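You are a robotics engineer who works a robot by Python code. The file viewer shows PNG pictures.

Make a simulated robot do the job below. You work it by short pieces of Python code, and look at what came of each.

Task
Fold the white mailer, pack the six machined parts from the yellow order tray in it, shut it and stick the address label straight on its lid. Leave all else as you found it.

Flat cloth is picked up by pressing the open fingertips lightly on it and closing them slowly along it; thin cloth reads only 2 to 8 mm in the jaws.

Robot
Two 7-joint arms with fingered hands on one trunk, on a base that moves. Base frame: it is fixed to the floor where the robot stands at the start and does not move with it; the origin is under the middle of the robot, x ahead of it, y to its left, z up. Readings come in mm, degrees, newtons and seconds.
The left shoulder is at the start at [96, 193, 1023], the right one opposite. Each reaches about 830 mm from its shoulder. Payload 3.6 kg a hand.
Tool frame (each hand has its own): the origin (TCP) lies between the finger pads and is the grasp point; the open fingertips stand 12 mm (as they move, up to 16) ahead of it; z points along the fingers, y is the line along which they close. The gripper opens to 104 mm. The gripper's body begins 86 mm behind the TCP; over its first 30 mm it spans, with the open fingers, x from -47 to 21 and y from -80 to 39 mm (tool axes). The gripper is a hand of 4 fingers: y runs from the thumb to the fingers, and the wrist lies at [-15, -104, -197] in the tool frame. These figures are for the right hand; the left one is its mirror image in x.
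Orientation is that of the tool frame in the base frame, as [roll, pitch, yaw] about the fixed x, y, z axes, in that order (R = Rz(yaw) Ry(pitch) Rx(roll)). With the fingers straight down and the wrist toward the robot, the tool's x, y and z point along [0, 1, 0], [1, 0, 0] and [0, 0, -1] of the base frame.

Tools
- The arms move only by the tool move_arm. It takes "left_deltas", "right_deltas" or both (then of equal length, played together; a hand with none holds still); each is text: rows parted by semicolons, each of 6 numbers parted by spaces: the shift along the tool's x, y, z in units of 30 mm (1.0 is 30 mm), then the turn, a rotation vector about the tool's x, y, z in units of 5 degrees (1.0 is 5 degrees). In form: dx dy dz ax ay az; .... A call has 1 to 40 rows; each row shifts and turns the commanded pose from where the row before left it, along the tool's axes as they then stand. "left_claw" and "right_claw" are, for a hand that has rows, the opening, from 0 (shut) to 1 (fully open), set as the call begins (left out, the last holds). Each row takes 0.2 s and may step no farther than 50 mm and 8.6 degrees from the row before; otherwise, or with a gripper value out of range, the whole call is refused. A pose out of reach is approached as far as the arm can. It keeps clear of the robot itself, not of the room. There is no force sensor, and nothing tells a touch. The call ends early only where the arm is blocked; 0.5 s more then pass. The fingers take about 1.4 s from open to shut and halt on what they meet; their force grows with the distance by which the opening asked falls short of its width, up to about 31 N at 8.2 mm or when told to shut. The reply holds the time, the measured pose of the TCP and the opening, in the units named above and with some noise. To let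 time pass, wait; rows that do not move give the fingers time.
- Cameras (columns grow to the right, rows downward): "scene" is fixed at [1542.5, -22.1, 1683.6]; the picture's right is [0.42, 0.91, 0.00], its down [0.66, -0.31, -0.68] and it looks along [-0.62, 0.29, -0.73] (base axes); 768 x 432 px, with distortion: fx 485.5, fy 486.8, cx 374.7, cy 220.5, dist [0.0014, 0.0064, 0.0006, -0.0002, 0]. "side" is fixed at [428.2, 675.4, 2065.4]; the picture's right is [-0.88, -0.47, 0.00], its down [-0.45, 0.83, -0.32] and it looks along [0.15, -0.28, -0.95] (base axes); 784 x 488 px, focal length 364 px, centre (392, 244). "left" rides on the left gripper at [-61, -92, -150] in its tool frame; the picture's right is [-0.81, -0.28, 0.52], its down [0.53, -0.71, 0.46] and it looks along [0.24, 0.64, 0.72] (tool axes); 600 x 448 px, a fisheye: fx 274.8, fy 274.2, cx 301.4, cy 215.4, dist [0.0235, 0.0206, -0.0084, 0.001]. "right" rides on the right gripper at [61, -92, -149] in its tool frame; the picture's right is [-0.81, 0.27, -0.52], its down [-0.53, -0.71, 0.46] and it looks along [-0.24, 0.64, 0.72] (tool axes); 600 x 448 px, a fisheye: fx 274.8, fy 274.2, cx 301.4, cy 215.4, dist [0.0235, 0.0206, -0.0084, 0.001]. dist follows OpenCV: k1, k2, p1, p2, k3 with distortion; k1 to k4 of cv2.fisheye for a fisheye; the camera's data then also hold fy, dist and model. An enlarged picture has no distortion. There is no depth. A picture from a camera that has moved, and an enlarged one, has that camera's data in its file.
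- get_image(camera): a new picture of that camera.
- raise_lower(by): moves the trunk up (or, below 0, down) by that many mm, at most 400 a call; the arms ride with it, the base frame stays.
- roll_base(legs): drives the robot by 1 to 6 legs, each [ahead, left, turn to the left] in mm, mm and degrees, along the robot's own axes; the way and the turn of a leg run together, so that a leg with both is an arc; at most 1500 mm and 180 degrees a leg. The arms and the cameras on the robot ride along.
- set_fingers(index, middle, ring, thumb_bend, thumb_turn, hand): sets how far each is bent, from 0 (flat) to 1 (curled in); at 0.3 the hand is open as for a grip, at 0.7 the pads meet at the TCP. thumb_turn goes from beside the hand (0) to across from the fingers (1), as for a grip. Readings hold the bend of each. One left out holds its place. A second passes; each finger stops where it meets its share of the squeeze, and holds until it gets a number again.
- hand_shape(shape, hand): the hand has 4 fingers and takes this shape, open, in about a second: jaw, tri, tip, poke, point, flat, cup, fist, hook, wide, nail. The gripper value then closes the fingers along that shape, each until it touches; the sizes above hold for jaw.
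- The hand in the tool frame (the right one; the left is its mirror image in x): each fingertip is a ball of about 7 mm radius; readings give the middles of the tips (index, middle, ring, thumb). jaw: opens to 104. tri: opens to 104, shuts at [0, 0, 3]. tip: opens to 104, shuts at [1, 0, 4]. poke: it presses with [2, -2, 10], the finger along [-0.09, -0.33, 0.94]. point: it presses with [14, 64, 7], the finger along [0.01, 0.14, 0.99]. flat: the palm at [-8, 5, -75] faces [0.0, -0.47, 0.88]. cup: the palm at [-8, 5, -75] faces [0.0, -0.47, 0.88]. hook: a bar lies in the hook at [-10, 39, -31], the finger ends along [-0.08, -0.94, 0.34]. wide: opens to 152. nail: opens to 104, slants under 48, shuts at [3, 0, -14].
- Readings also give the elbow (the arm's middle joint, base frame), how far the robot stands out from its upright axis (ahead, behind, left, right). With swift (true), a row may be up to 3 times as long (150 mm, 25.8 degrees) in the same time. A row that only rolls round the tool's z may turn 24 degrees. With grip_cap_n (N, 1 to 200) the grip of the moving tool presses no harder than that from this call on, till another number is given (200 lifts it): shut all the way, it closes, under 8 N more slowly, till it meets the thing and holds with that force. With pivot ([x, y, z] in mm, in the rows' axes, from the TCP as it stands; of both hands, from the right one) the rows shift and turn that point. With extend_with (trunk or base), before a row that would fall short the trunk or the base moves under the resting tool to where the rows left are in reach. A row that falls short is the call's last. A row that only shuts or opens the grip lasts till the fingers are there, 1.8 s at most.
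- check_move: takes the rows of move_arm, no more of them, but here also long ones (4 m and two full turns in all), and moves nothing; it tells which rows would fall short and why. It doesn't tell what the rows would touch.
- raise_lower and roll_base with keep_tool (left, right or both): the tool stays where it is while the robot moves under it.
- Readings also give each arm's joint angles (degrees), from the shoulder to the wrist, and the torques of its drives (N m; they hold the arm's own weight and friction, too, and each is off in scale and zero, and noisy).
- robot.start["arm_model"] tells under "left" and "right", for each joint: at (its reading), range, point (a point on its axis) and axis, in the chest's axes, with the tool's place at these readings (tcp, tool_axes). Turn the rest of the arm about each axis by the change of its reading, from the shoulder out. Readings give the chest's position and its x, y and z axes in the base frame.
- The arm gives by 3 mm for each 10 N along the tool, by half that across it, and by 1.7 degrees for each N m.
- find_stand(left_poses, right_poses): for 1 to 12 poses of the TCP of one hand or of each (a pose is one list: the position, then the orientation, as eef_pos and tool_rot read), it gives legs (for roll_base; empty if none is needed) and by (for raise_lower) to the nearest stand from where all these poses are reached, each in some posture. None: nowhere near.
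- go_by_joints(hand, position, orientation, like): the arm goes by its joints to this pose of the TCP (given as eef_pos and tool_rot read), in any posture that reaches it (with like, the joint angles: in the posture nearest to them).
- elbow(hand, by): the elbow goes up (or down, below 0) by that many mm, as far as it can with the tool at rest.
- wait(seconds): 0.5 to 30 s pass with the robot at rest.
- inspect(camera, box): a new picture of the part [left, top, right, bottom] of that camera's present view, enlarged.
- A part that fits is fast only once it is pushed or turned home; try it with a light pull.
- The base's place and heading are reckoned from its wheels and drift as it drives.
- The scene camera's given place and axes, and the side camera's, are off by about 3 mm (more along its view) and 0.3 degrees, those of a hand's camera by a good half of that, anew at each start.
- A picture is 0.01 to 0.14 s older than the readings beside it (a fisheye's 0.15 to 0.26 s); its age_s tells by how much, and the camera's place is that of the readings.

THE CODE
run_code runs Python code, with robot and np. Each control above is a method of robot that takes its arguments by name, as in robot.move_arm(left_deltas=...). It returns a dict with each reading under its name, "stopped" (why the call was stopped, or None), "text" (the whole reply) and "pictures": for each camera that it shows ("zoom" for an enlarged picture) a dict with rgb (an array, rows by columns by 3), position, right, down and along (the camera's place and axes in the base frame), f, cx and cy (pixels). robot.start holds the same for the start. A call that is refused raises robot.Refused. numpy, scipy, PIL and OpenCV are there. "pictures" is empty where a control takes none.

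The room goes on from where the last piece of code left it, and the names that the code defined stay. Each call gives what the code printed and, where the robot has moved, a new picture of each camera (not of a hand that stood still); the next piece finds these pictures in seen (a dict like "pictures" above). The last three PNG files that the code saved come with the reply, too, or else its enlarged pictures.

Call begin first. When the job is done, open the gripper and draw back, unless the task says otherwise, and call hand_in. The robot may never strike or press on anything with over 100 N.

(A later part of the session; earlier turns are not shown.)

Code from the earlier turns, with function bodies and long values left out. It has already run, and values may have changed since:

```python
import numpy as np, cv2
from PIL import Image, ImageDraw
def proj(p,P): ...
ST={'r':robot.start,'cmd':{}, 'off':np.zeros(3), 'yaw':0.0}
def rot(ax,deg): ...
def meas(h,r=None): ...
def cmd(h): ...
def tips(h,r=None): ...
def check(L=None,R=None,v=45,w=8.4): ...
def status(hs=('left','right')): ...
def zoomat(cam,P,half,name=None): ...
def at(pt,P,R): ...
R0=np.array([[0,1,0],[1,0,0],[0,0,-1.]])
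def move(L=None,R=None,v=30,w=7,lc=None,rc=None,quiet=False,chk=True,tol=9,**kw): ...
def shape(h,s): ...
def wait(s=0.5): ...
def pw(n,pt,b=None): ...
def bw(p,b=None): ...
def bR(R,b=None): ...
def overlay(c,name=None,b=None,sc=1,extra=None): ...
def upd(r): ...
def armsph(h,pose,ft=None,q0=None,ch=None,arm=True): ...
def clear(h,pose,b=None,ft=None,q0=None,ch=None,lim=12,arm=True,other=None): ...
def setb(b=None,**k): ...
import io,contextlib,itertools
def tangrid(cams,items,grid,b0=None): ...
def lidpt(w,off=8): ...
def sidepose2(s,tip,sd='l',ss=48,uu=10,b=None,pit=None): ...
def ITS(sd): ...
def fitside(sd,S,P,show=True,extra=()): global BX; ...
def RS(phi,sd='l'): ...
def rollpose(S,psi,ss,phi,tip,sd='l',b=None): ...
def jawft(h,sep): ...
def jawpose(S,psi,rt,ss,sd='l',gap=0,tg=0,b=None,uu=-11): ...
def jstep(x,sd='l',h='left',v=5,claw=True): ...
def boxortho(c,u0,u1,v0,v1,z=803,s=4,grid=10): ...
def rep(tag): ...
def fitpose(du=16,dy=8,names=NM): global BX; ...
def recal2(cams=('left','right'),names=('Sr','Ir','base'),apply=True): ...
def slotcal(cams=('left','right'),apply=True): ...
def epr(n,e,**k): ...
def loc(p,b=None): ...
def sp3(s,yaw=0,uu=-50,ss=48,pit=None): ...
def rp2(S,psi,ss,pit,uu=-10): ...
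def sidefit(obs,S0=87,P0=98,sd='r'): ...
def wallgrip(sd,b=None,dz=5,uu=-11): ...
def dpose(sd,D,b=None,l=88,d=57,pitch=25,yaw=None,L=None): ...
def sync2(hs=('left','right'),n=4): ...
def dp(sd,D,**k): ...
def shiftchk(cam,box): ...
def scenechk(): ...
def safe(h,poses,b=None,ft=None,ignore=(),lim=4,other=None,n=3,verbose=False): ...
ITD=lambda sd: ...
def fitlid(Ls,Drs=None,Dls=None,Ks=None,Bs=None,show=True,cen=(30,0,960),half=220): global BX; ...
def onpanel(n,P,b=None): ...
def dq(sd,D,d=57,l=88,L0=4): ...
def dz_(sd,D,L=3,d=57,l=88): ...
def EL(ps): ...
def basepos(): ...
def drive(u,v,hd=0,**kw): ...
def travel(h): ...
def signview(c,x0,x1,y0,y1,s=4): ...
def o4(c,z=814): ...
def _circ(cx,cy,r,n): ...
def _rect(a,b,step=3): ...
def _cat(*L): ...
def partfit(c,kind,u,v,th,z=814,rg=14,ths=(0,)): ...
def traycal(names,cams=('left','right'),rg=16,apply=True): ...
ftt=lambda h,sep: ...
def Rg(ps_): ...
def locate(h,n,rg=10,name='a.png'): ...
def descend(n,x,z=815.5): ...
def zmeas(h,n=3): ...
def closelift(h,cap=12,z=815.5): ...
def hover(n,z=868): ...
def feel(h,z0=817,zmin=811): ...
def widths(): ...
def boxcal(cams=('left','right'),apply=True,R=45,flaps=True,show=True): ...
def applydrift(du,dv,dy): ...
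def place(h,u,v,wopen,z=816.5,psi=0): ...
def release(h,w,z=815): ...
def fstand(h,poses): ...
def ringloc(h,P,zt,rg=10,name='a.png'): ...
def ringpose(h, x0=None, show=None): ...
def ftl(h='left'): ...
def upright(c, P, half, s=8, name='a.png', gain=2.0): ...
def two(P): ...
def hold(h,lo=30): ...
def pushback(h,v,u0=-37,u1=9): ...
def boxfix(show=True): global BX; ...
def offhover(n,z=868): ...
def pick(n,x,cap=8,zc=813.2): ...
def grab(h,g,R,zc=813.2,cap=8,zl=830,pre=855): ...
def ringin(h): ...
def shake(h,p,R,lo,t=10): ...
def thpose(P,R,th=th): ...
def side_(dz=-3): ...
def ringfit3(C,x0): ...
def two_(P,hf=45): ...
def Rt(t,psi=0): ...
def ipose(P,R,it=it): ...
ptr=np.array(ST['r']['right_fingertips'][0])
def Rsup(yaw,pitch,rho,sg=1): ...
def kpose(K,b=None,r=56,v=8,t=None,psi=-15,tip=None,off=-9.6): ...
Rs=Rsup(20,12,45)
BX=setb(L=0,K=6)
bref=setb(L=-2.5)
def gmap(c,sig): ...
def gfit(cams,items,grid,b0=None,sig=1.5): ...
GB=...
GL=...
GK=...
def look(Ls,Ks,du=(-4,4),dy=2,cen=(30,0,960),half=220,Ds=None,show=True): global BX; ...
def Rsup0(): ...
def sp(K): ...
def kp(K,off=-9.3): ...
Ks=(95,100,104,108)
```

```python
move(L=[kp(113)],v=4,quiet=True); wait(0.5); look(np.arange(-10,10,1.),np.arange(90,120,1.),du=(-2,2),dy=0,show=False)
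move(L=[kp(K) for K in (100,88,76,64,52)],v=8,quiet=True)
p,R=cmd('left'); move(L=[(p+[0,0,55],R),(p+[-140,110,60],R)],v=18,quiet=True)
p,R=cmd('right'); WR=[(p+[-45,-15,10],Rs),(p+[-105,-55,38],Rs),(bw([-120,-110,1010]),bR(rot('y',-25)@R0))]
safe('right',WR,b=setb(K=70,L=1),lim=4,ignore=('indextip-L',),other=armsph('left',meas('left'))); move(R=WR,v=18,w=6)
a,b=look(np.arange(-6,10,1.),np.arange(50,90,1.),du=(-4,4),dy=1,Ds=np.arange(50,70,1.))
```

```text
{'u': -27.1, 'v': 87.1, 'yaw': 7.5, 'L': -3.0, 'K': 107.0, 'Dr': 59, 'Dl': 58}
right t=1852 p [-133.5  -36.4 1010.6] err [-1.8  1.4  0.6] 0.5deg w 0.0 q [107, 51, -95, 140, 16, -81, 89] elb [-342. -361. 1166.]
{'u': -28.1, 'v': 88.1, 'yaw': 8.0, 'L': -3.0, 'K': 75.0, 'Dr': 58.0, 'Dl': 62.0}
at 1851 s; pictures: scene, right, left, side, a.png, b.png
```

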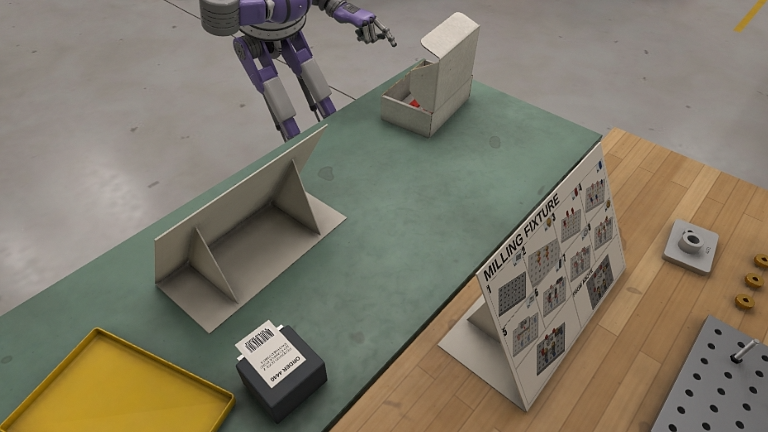

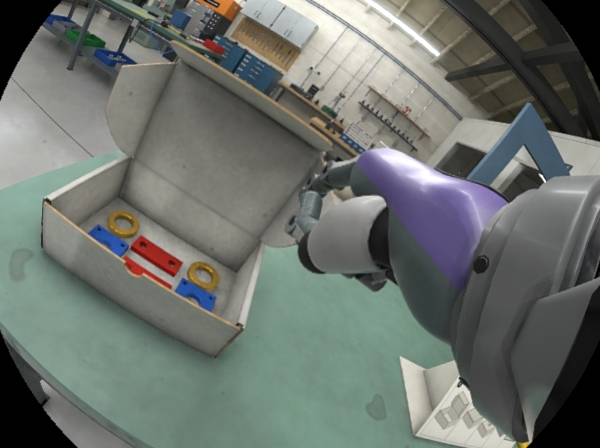

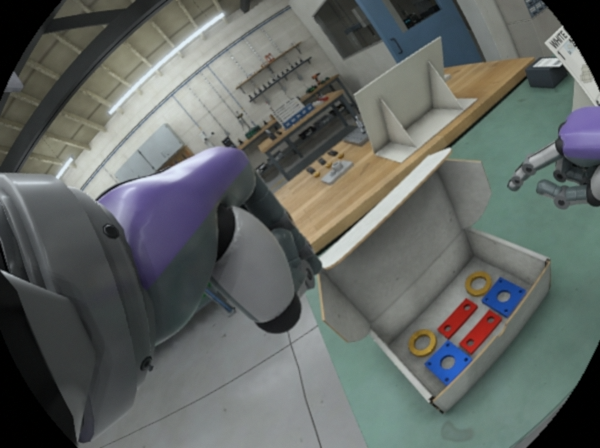

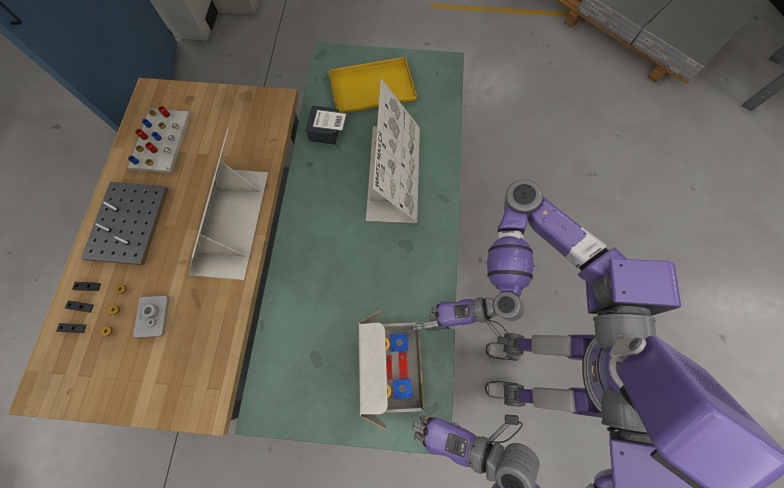

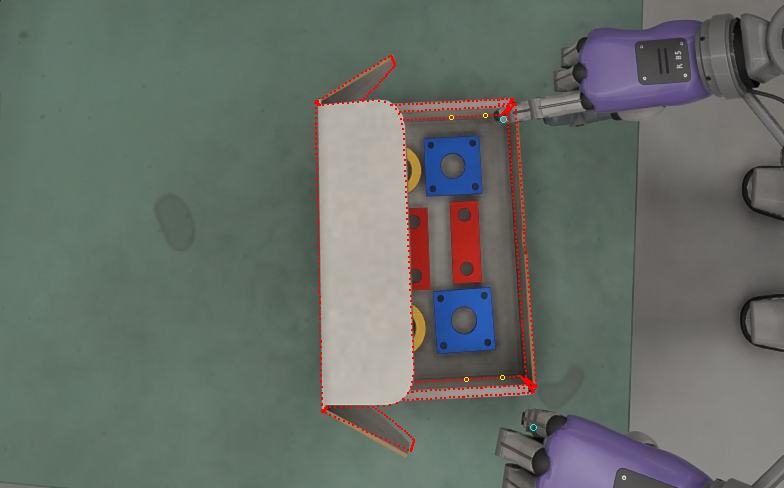

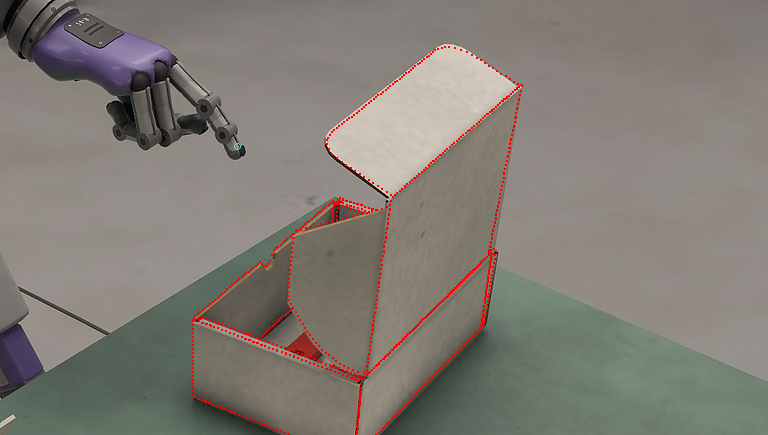

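```python
move(R=[(bw([-150,-215,1010]),bR(rot('y',-25)@R0))],v=18,quiet=True); shape('right','poke'); pkr=np.array(ST['r']['right_fingertips'][0]); pkl=np.array(ST['r']['left_fingertips'][0]); print(pkl,pkr)
BX=setb(Dl=59.5,Dr=58); bref=dict(BX)
def Rside(sd,yaw,pitch,roll=0,b=None):
    sg=1 if sd=='l' else -1
    z=np.array([np.sin(np.radians(yaw))*np.cos(np.radians(pitch)),-sg*np.cos(np.radians(yaw))*np.cos(np.radians(pitch)),-np.sin(np.radians(pitch))])
    y=np.array([1.,0,0]); y=y-z*(y@z); y/=np.linalg.norm(y); y=rot(z,-sg*roll)@y
    return bR(np.c_[np.cross(y,z),y,z],b)
def fp(sd,D,L,l=122,d=47,off=-9.3,yaw=15,pitch=20,roll=0,b=None):
    sg=1 if sd=='l' else -1; b=setb(b or bref,L=L,**{'Dl':D,'Dr':D})
    return at(pkl if sd=='l' else pkr,pw('D'+sd,(164.2+l,sg*(116.1+d),off),b),Rside(sd,yaw,pitch,roll,b)),b
for D,L in ((58,-3),(80,0),(97,4),(97,30),(97,45),(97,57)):
    for sd,h in (('l','left'),('r','right')):
        ps,b_=fp(sd,D,L); r,q,e=clear(h,ps,b=b_,lim=16); print(D,L,sd,{k:v for k,v in r.items() if k!='indextip-D'+sd},q.round(),round(e,2))
```

```text
[-2.7 -0.1  3.4] [2.1 3.8 2.9]
58 -3 l {'index-Dl': 15, 'thumb-Dl': 9} [ 44.  36.  -7.  99.  66. -38.  48.] 0.02
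58 -3 r {'index-Dr': 15, 'thumb-Dr': 7, 'thumbtip-Dr': 14} [ 107.   47. -106.   78.   33.   16.  126.] 0.04
80 0 l {} [ 41.  36.  -8. 104.  61. -36.  53.] 0.01
80 0 r {} [ 104.   49. -102.   84.   36.   12.  119.] 0.04
97 4 l {'index-Dl': 16} [ 40.  35.  -9. 106.  57. -36.  57.] 0.01
97 4 r {'index-Dr': 16} [101.  50. -98.  88.  39.   8. 114.] 0.03
97 30 l {'index-Dl': 15} [ 28.  34.  -6. 112.  55. -32.  55.] 0.02
97 30 r {'index-Dr': 15} [ 58.  47. -44.  96.  96. -18.  31.] 0.09
97 45 l {'index-Dl': 15} [ 23.  35.  -8. 112.  56. -26.  52.] 0.02
97 45 r {'index-Dr': 15} [ 77.  55. -80.  96.  40.   7.  99.] 0.02
97 57 l {'index-Dl': 15, 'indextip-Tl': 15, 'indextip-Il': 15} [ 22.  38. -13. 109.  57. -19.  52.] 0.02
97 57 r {'index-Dr': 15, 'indextip-Tr': 15, 'indextip-Ir': 15} [ 73.  54. -78.  94.  40.   9.  96.] 0.02
at 1855 s; pictures: scene, right, side
```

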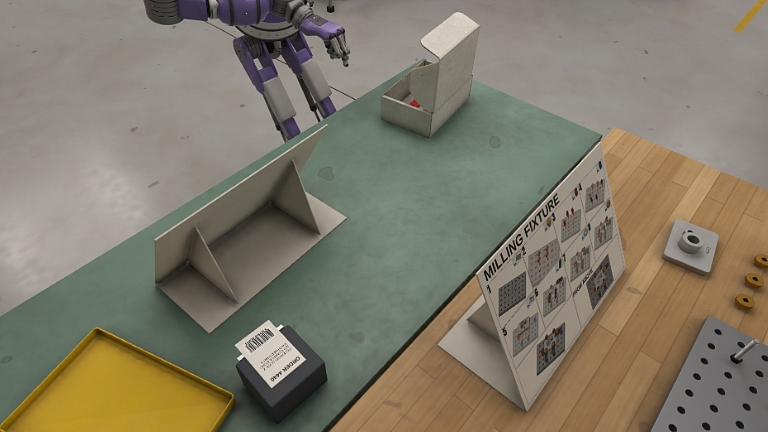

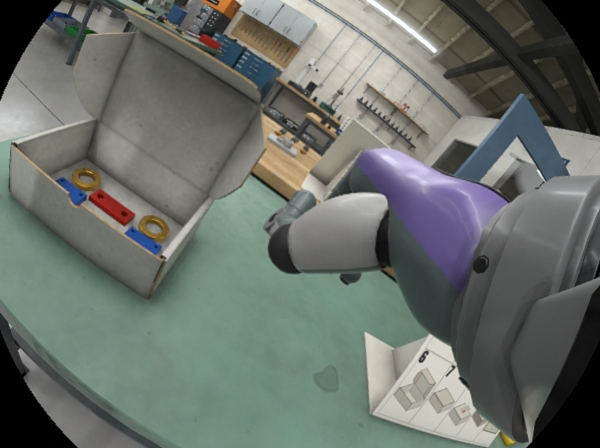

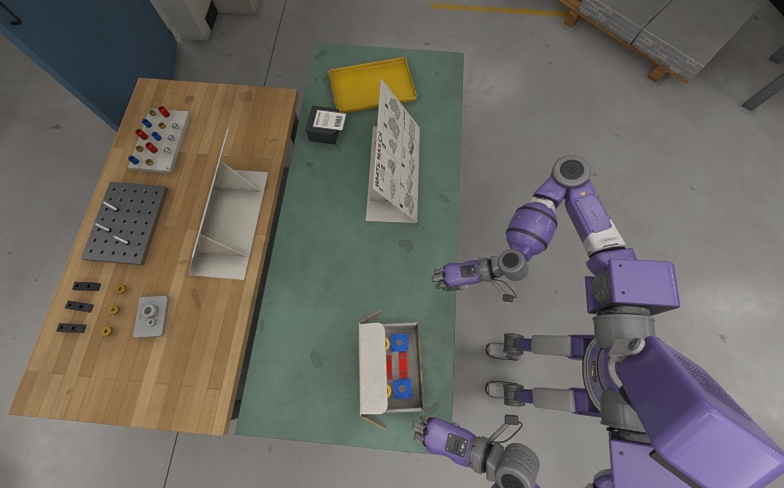

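```python
P=bw([-565,0,0]); drive(P[0],P[1],BX['yaw'])
move(L=[(bw([-120,190,1030]),bR(rot('y',-25)@R0))],R=[(bw([-120,-190,1030]),bR(rot('y',-25)@R0))],v=18,quiet=True)
upd(robot.elbow(hand='right',by=-90)); sync2(n=2); status()
f=boxcal(apply=False,R=14)
```

```text
base (array([-583.3,    9.1]), 8.195829153773198)
left hand would fall short: row 4, 5, 6, 7, 8 (row 4: joint 4 at its end (1 is at the shoulder); short by 6.0 mm and 1.0 degrees; the last pose is in reach with the trunk moved by 100.0 mm; with extend_with the robot looks for a place from which the rows are in reach)
right hand would fall short: row 2, 3, 4, 5, 6, 7, 8 (row 2: joint 4 at its end (1 is at the shoulder); short by 7.0 mm and 1.0 degrees; the last pose is in reach with the trunk moved by 100.0 mm; with extend_with the robot looks for a place from which the rows are in reach)

Traceback (most recent call last):
  File "code263", line 2, in <module>
    move(L=[(bw([-120,190,1030]),bR(rot('y',-25)@R0))],R=[(bw([-120,-190,1030]),bR(rot('y',-25)@R0))],v=18,quiet=True)
    ~~~~^^^^^^^^^^^^^^^^^^^^^^^^^^^^^^^^^^^^^^^^^^^^^^^^^^^^^^^^^^^^^^^^^^^^^^^^^^^^^^^^^^^^^^^^^^^^^^^^^^^^^^^^^^^^^^
RuntimeError: not in reach
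at 1857 s; pictures: scene, right, left, side
```

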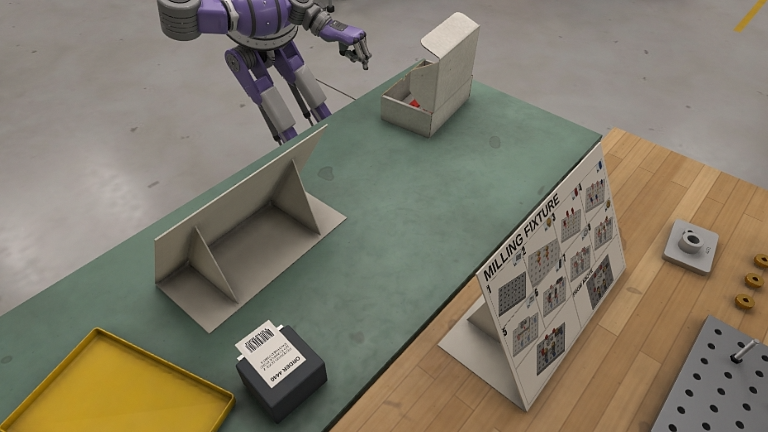

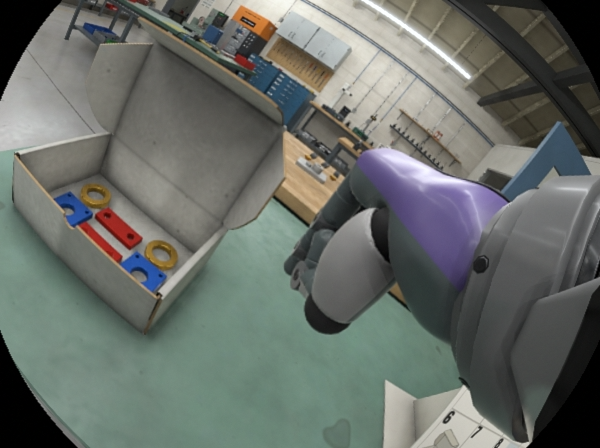

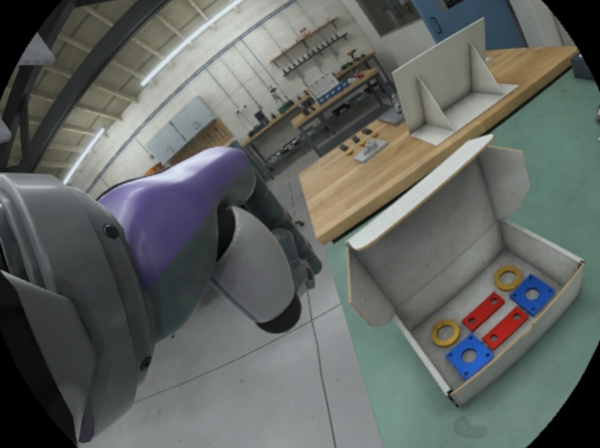

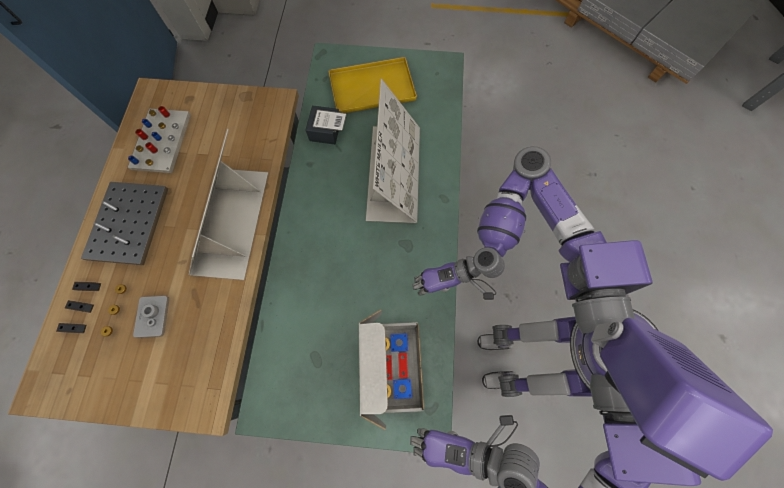

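```python
WL=[(bw([-40,225,1060]),Rside('l',15,55)),(bw([10,215,1015]),Rside('l',10,22))]; WR=[(bw([-40,-225,1020]),Rside('r',15,55)),(bw([10,-215,1015]),Rside('r',10,22))]
safe('left',WL,lim=10); safe('right',WR,lim=10); print(check(L=WL,R=WR))
move(L=WL,R=WR,v=18,w=5); upd(robot.elbow(hand='right',by=-70)); sync2(n=2); status()
f=boxcal(apply=False,R=14)
```

```text
every row is in reach
left fingertips at the last pose, as now bent (base frame): [[247.0, 825.0, 1016.0], [210.0, 860.0, 1024.0], [199.0, 868.0, 1012.0], [217.0, 852.0, 1035.0]]
right fingertips at the last pose, as now bent (base frame): [[485.0, 477.0, 1017.0], [503.0, 429.0, 1024.0], [506.0, 415.0, 1012.0], [498.0, 439.0, 1036.0]]
left t=1861 p [ -47.   303.  1014.8] err [ 1.3  0.7 -0.2] 0.2deg w 0.0 q [45, 52, -14, 97, 101, -38, 27] elb [-491.  462. 1027.]
right t=1861 p [  12.8 -123.1 1014.6] err [ 1.   0.4 -0.4] 0.5deg w 0.0 q [75, 70, -63, 97, 147, -17, -2] elb [-349. -439. 1125.]
left t=1863 p [ -46.9  303.  1014.9] err [0.  0.  0.1] 0.0deg w 0.0 q [45, 52, -14, 97, 101, -38, 27] elb [-491.  462. 1027.]
right t=1863 p [  12.6 -123.  1014.7] err [0. 0. 0.] 0.0deg w 0.0 q [50, 59, -26, 97, 110, -30, 24] elb [-369. -416. 1056.]
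drift [ 5.   8.  -0.9] score 8.9
at 1863 s; pictures: scene, right, left, side, a.png, b.png
```

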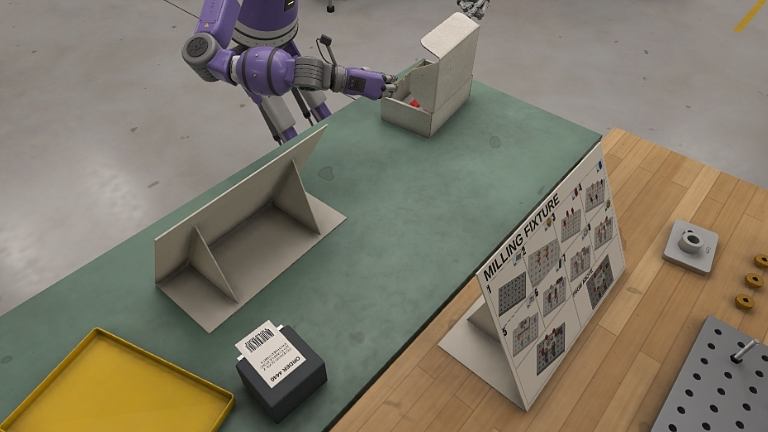

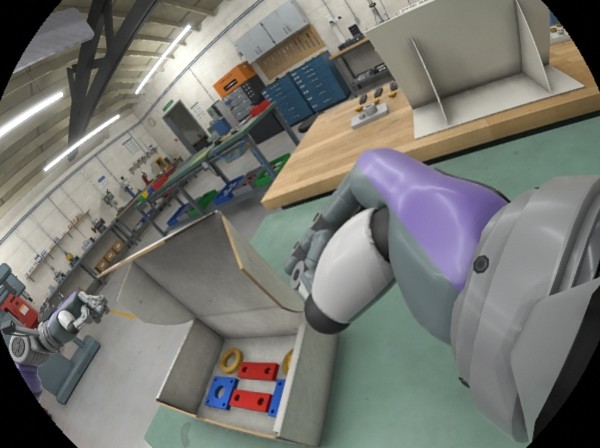

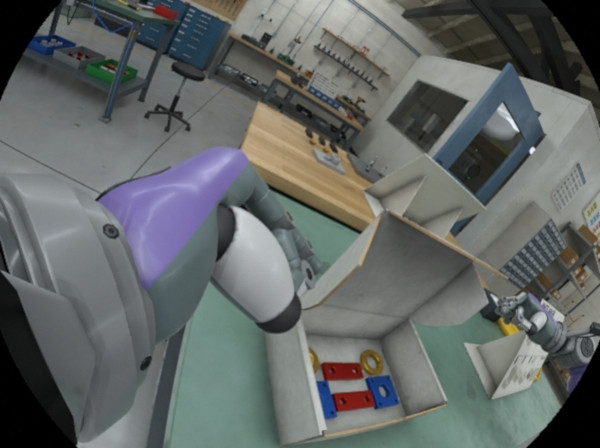

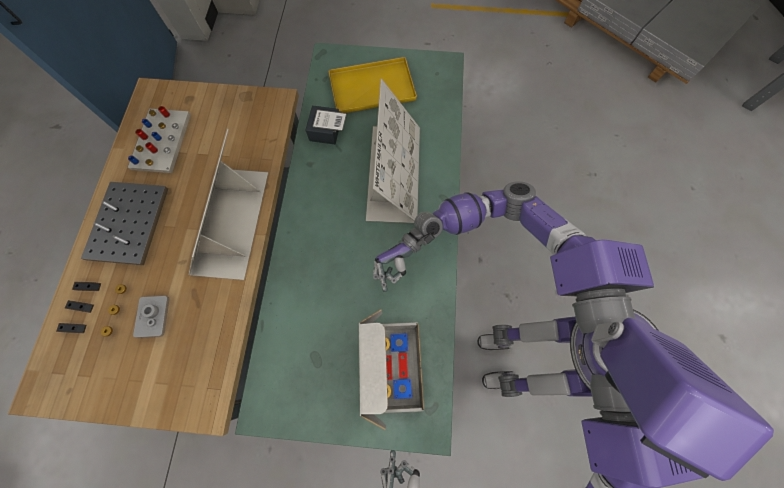

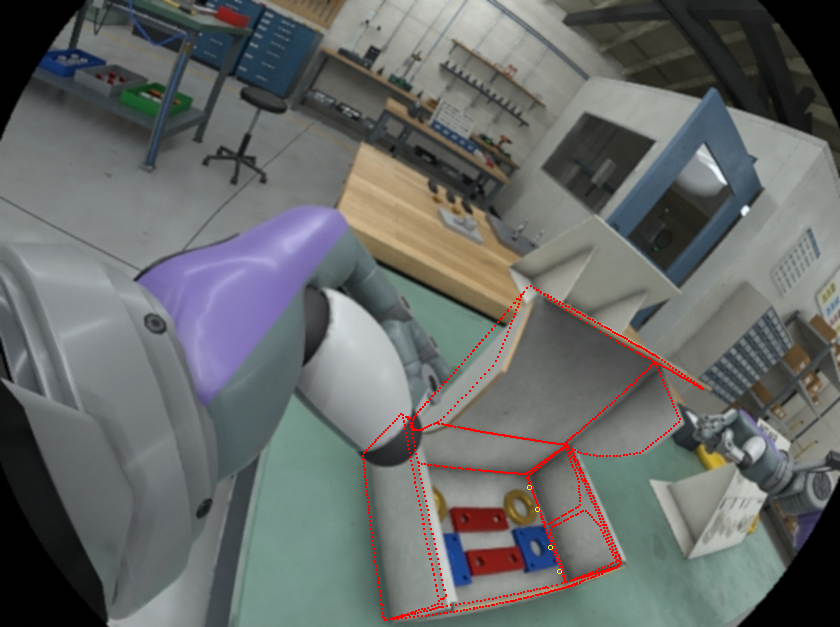

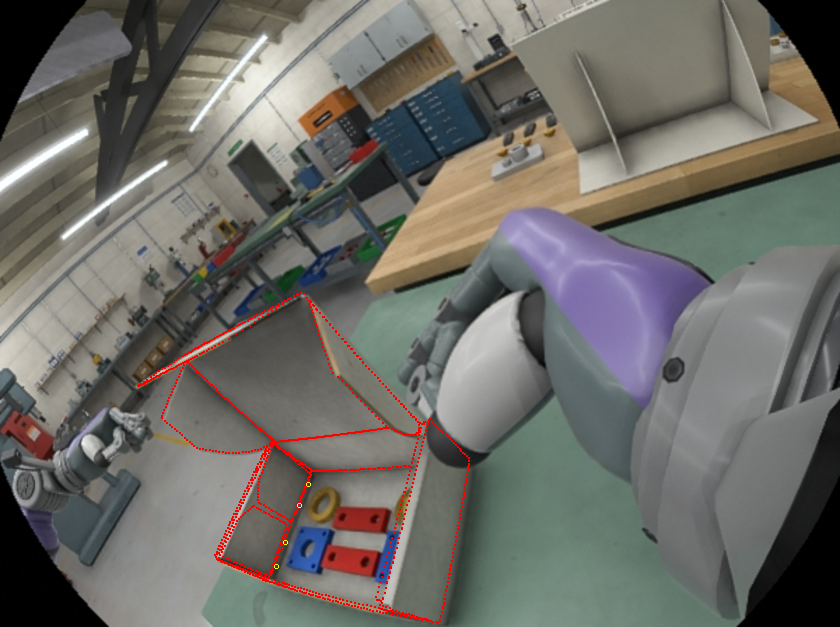

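```python
applydrift(5,4,-0.9); sync2(n=2)
pl=fp('l',58,-3,off=-22,yaw=5)[0]; pr=fp('r',58,-3,off=-22,yaw=5)[0]
safe('left',[pl],lim=5); safe('right',[pr],lim=5); move(L=[pl],R=[pr],v=10,w=3); wait(0.5)
def tipview(cams=('side',),hf=45,name='a.png'):
    ims=[]
    for cn in cams:
        for h in ('left','right'):
            P=tips(h)[0]; c=zoomat(cn,P,hf); I=Image.fromarray(c['rgb']); D=ImageDraw.Draw(I); x,y=proj(c,P[None])[0]; r=7*c['f']/np.linalg.norm(P-c['position']); D.ellipse([x-r,y-r,x+r,y+r],outline=(0,255,255))
            for n,p0,p1,k in GL[2:]+[('Dl',(297,188.6),(236.5,188.6),8)]:
                for a_,b_ in proj(c,pw(n,np.array(p0+(-1.3,),float)+np.outer(np.linspace(0,1,25),np.array(p1+(0,))-np.array(p0+(0,))))): D.ellipse([a_-1,b_-1,a_+1,b_+1],fill=(255,0,0))
            ims.append(np.array(I.resize((int(I.width*450/I.height),450))))
    Image.fromarray(np.hstack(ims)).save(name)
tipview(); tipview(('scene',),name='b.png')
```

```text
left t=1867 p [   5.   259.9 1004.4] err [-2.1  1.5 -0.1] 0.3deg w 0.0 q [60, 40, -22, 80, 100, -46, 21] elb [-428.  410. 1012.]
right t=1867 p [  47.7  -66.4 1004.3] err [-1.2 -0.9 -0.5] 0.4deg w 0.0 q [61, 46, -33, 86, 105, -35, 25] elb [-313. -374. 1033.]
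at 1867 s; pictures: scene, right, left, side, a.png, b.png
```

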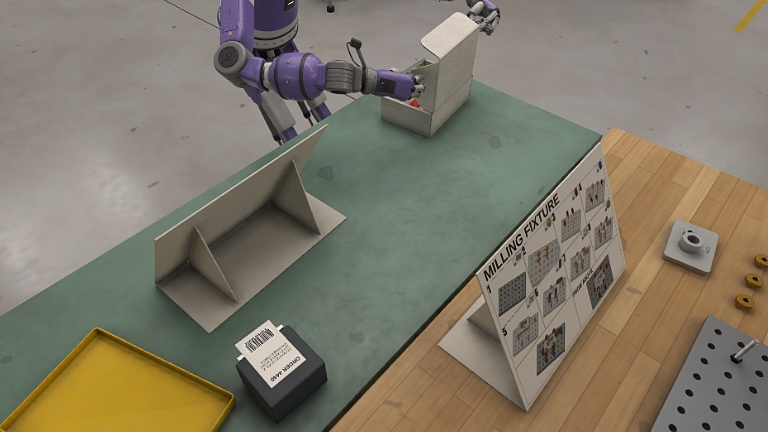

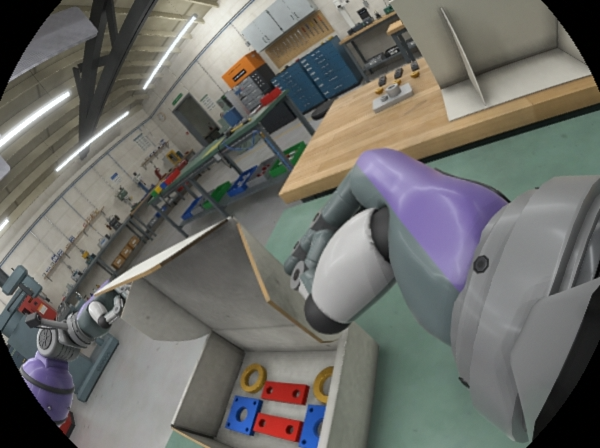

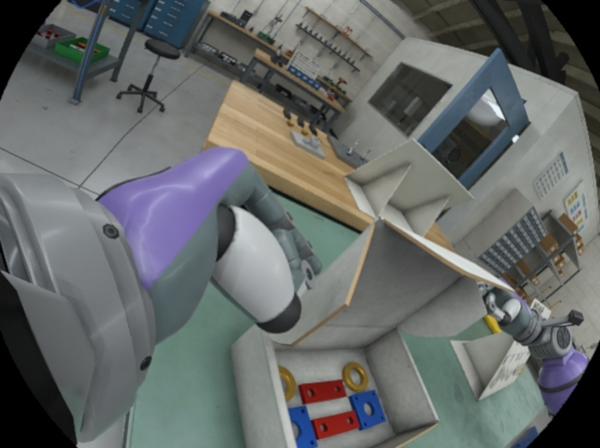

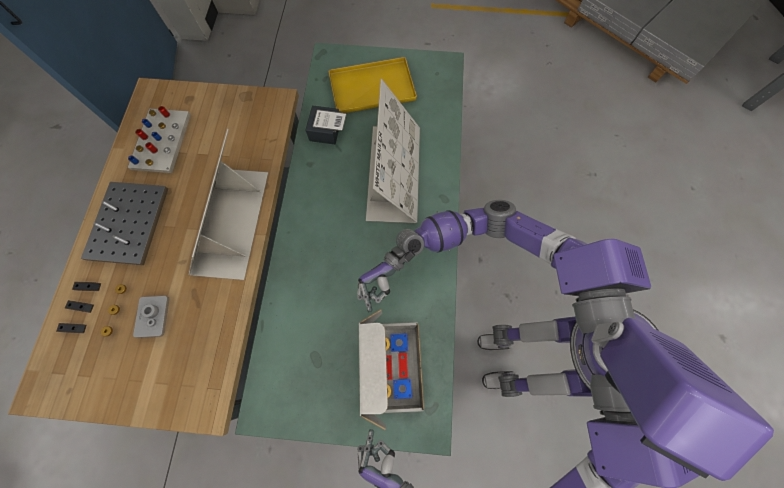

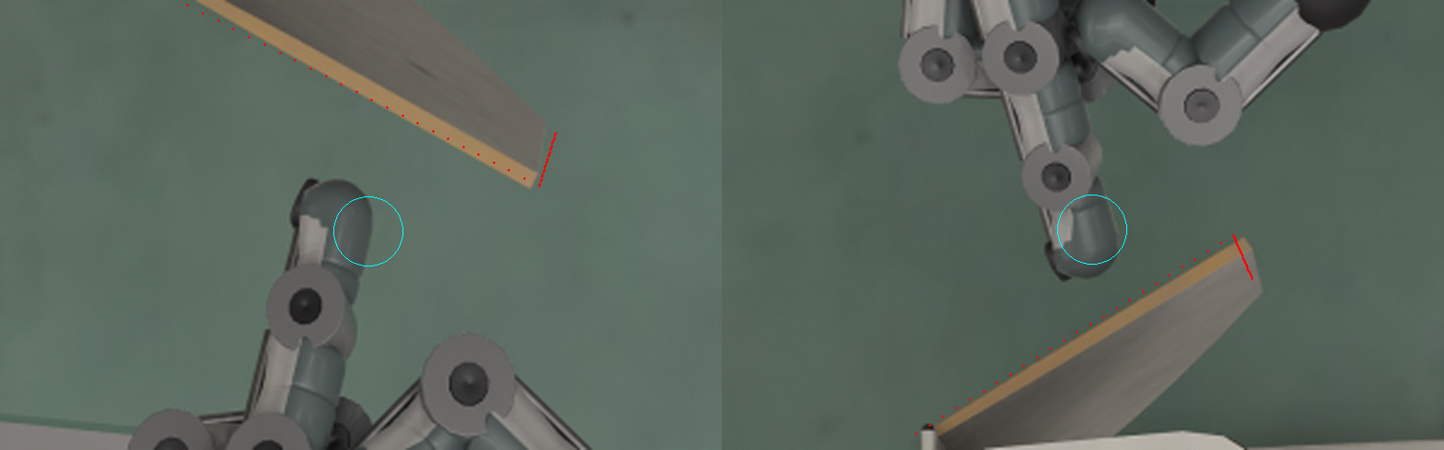

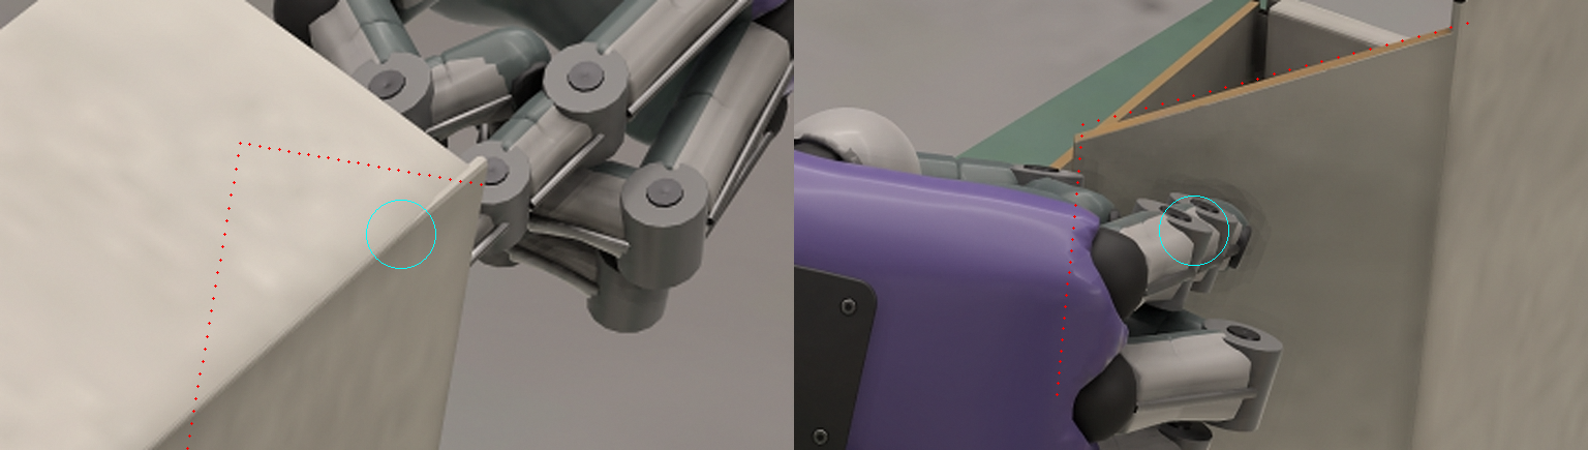

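```python
CORR={'l':np.array([-6,3.5,0]),'r':np.array([-3,-1,0.])}
def fq(sd,D,L,**kw):
    (p,R),b_=fp(sd,D,L,yaw=np.interp(D,[58,90],[5,15]),**kw); return p+rot('z',bref['yaw'])@CORR[sd],R
S=[(58,-3)]+[(D,np.interp(D,[58,98],[-3,3])) for D in range(63,99,5)]
move(L=[fq('l',*s) for s in S],R=[fq('r',*s) for s in S],v=5,w=2); wait(0.5)
a,b=look(np.arange(-6,16,1.),np.arange(70,80,1.),du=(-6,4),dy=2,Ds=np.arange(76,106,1.)); tipview(name='c.png')
```

```text
left t=1871 p [-28.2 216.6 999.3] err [-2.1  0.7 -0.7] 0.3deg w 0.0 q [48, 45, -25, 103, 74, -28, 51] elb [-477.  423. 1002.]
right t=1871 p [   8.9  -29.8 1001.1] err [1.  0.5 1. ] 0.5deg w 0.0 q [52, 49, -34, 105, 61, -21, 68] elb [-343. -385. 1014.]
{'u': -27.1, 'v': 87.1, 'yaw': 7.5, 'L': 6.0, 'K': 73.0, 'Dr': 91.0, 'Dl': 90.0}
at 1872 s; pictures: scene, right, left, side, a.png, b.png, c.png
```

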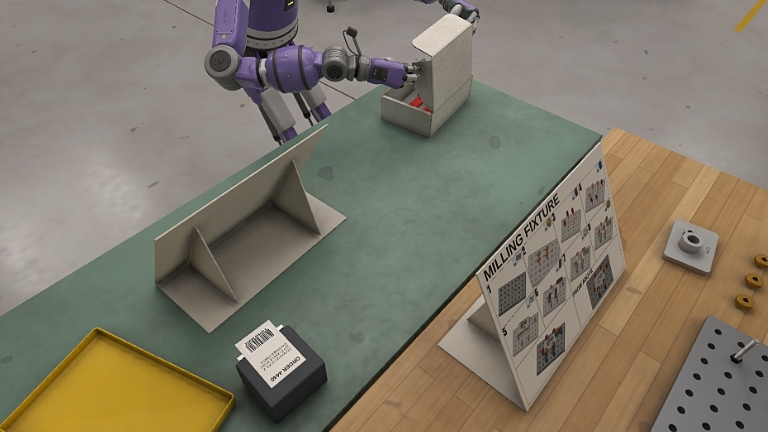

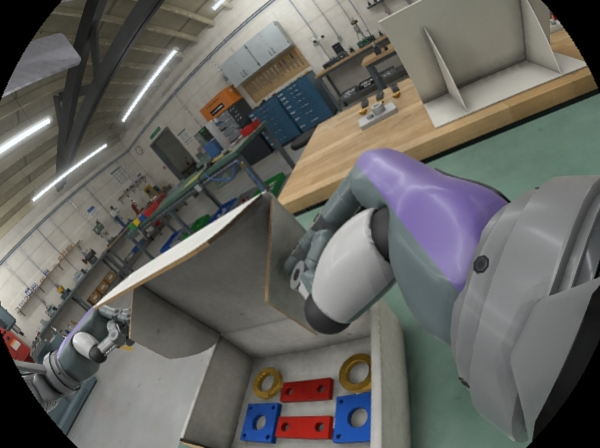

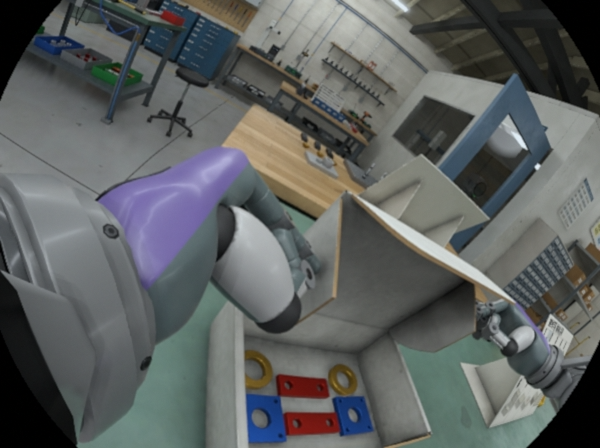

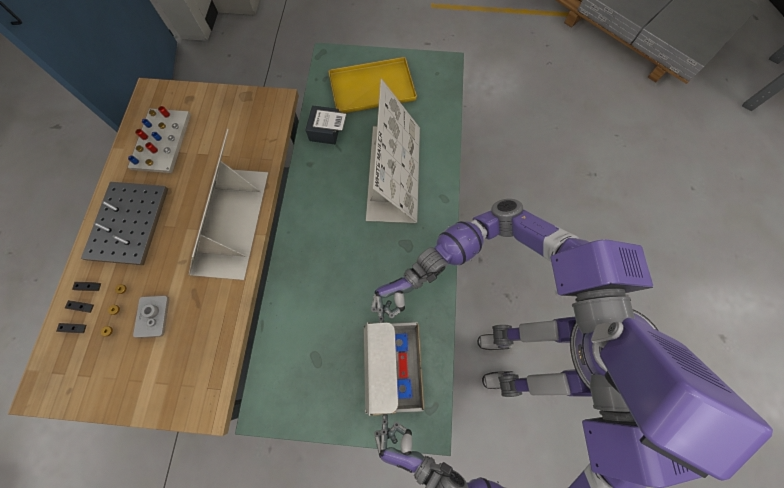

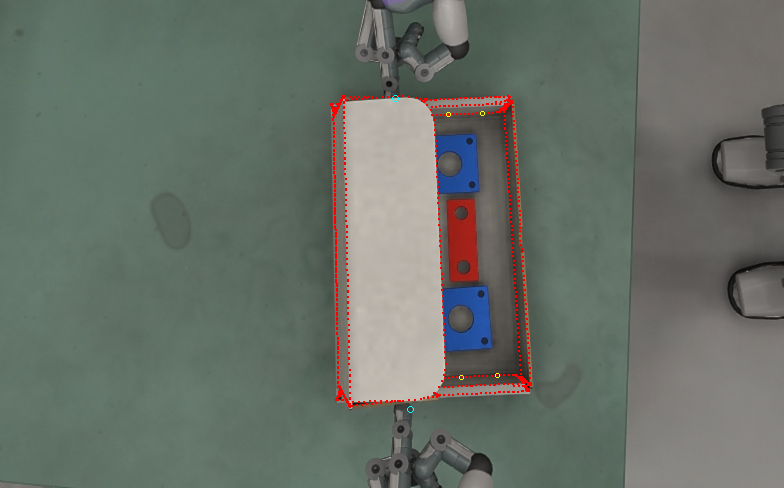

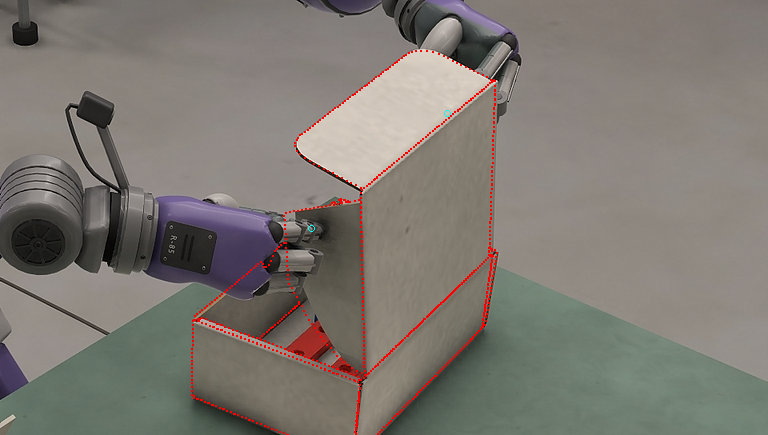

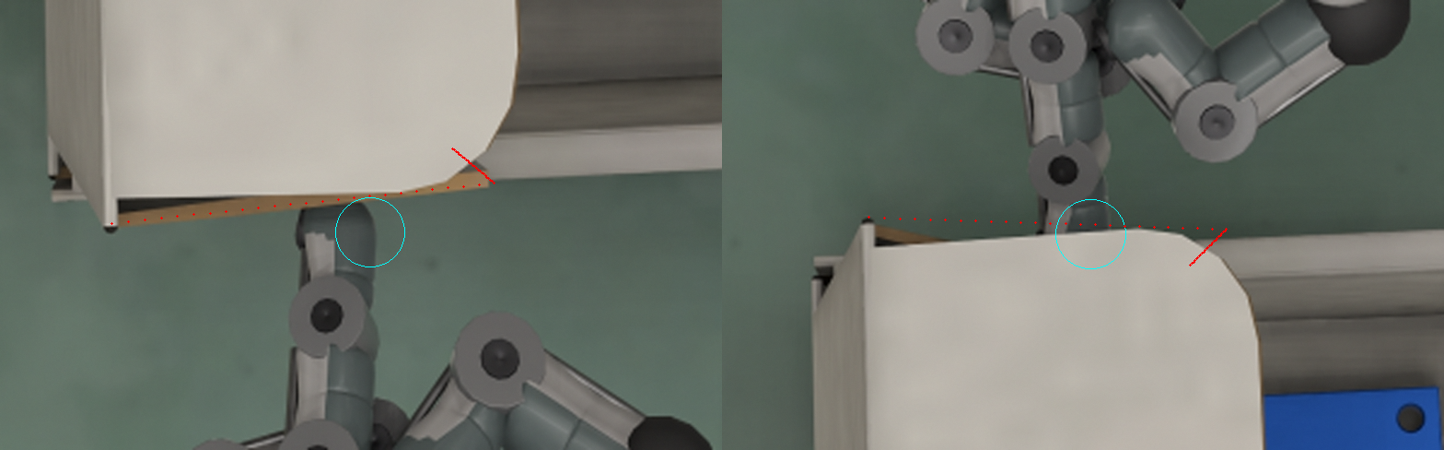

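```python
CORR['l']=np.array([-6,-1.5,0]); move(L=[fq('l',98,3)],v=3,quiet=True); wait(0.5)
def rootview(name='a.png',P=(55,118,890),hf=70):
    ims=[zoomat(h,bw([P[0],sg*P[1],P[2]]),hf)['rgb'] for h,sg in (('left',1),('right',-1))]; Image.fromarray(np.hstack(ims)).save(name)
rootview()
cl=zoomat('left',bw([20,0,960]),170); cr=zoomat('right',bw([20,0,960]),170)
b_=setb(L=6)
it_=lambda s,g:[('D'+s,(322,g*117),(297,g*188.6)),('D'+s,(297,g*188.6),(236.5,g*188.6))]
for c,nm in ((cl,'left'),(cr,'right')):
    for s,g in (('l',1),('r',-1)):
        r=tangrid([c],it_(s,g),{'D'+s:np.arange(80,112,1.),'v':BX['v']+np.arange(-6,6.1,1.5)},b0=b_); print(nm,s,r['D'+s],r['v']-BX['v'])
Image.fromarray(np.hstack([cl['rgb'],cr['rgb']])).save('b.png')
```

```text
left l 80.0 6.0
left r 80.0 -6.0
right l 95.0 -6.0
right r 100.0 0.0
at 1873 s; pictures: scene, left, side, a.png, b.png
```

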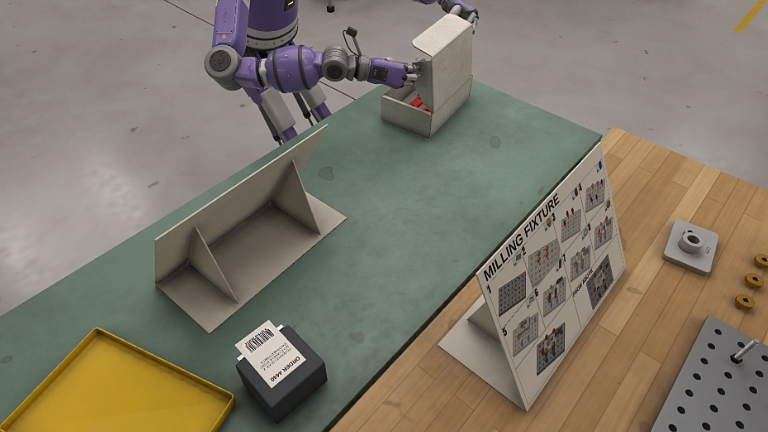

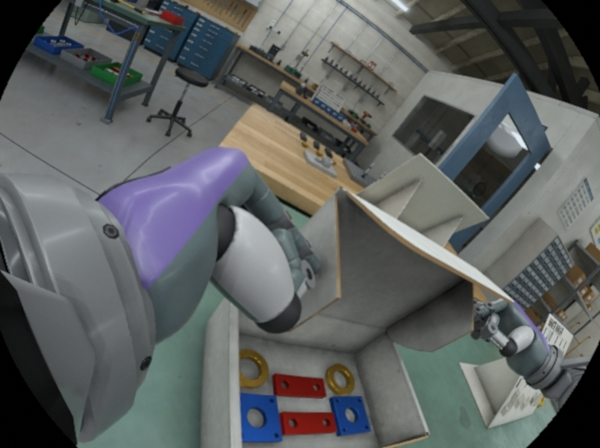

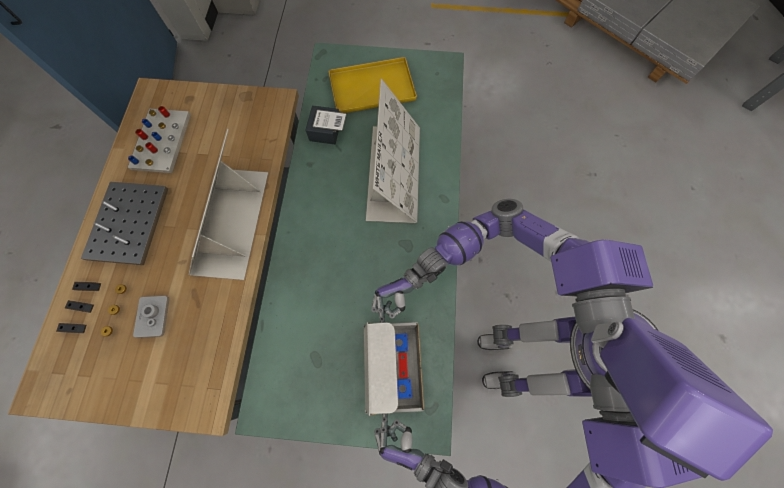

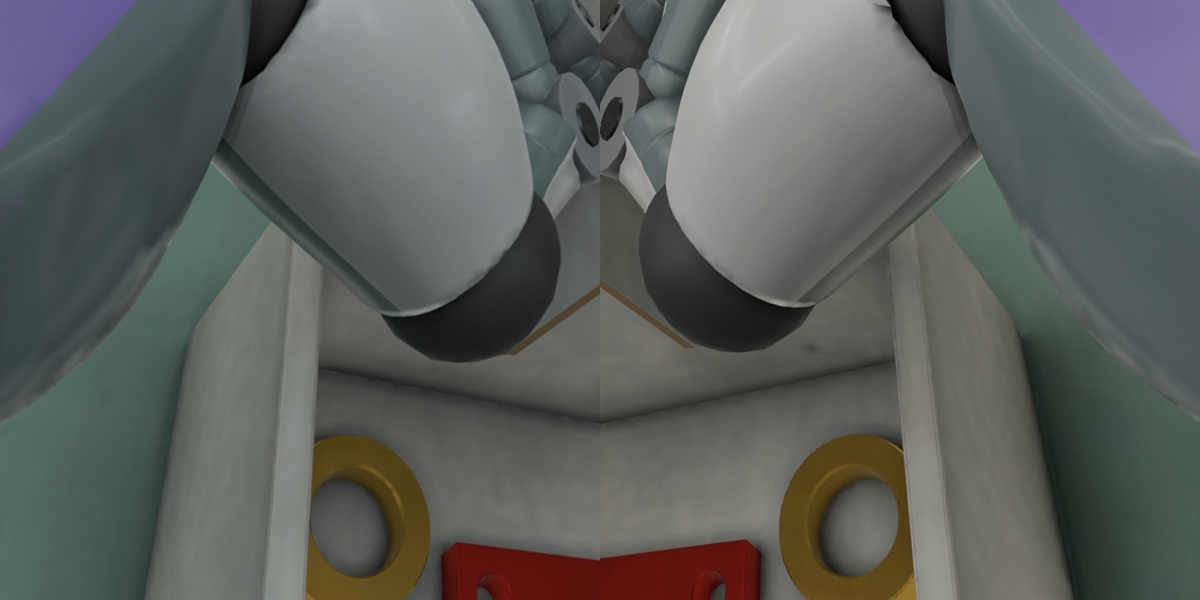

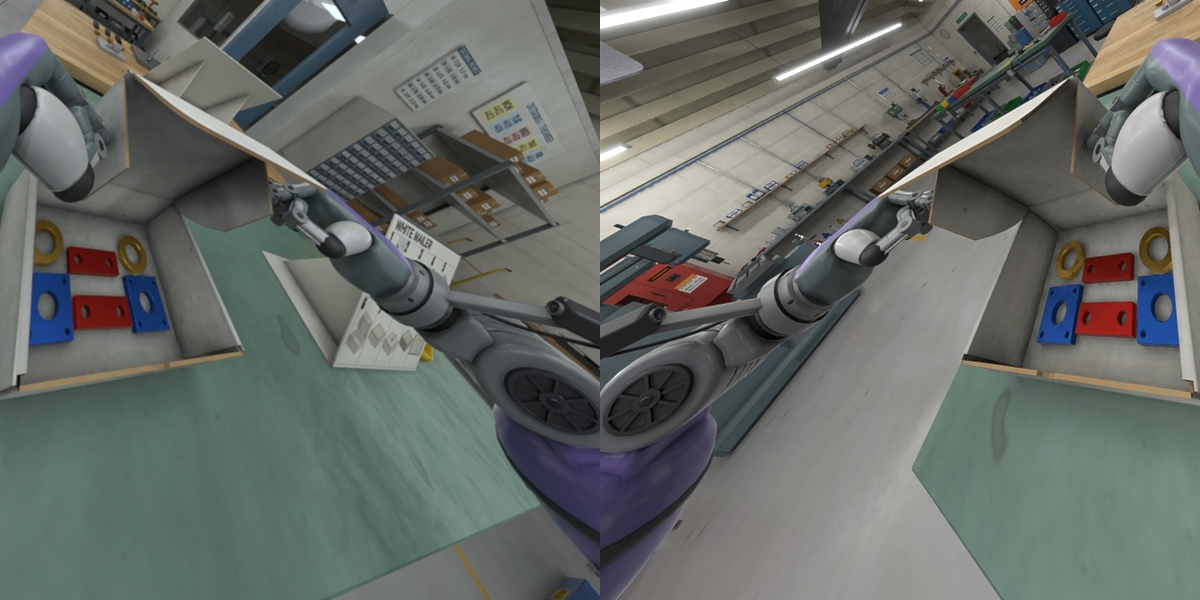

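```python
Ls=range(6,34,3); move(L=[fq('l',98,L_) for L_ in Ls],R=[fq('r',98,L_) for L_ in Ls],v=8,w=2); wait(0.5)
BX=setb(Dl=97,Dr=99); a,b=look(np.arange(15,45,1.),np.arange(70,80,1.),du=(-10,4),dy=2,cen=(0,0,930))
Image.fromarray(np.hstack([zoomat('left',bw([40,-118,890]),80)['rgb'],zoomat('right',bw([40,118,890]),80)['rgb']])).save('c.png')
```

```text
left t=1876 p [-78.6 204.5 954.5] err [-2.   0.8 -1.5] 0.3deg w 0.0 q [36, 48, -23, 110, 70, -21, 51] elb [-525.  425.  989.]
right t=1876 p [-42.  -36.  957.1] err [1.2 1.6 1. ] 0.6deg w 0.0 q [38, 50, -29, 112, 53, -16, 70] elb [-392. -401.  999.]
{'u': -28.1, 'v': 88.1, 'yaw': 8.0, 'L': 38.0, 'K': 79.0, 'Dr': 99, 'Dl': 97}
at 1876 s; pictures: scene, right, left, side, a.png, b.png, c.png
```

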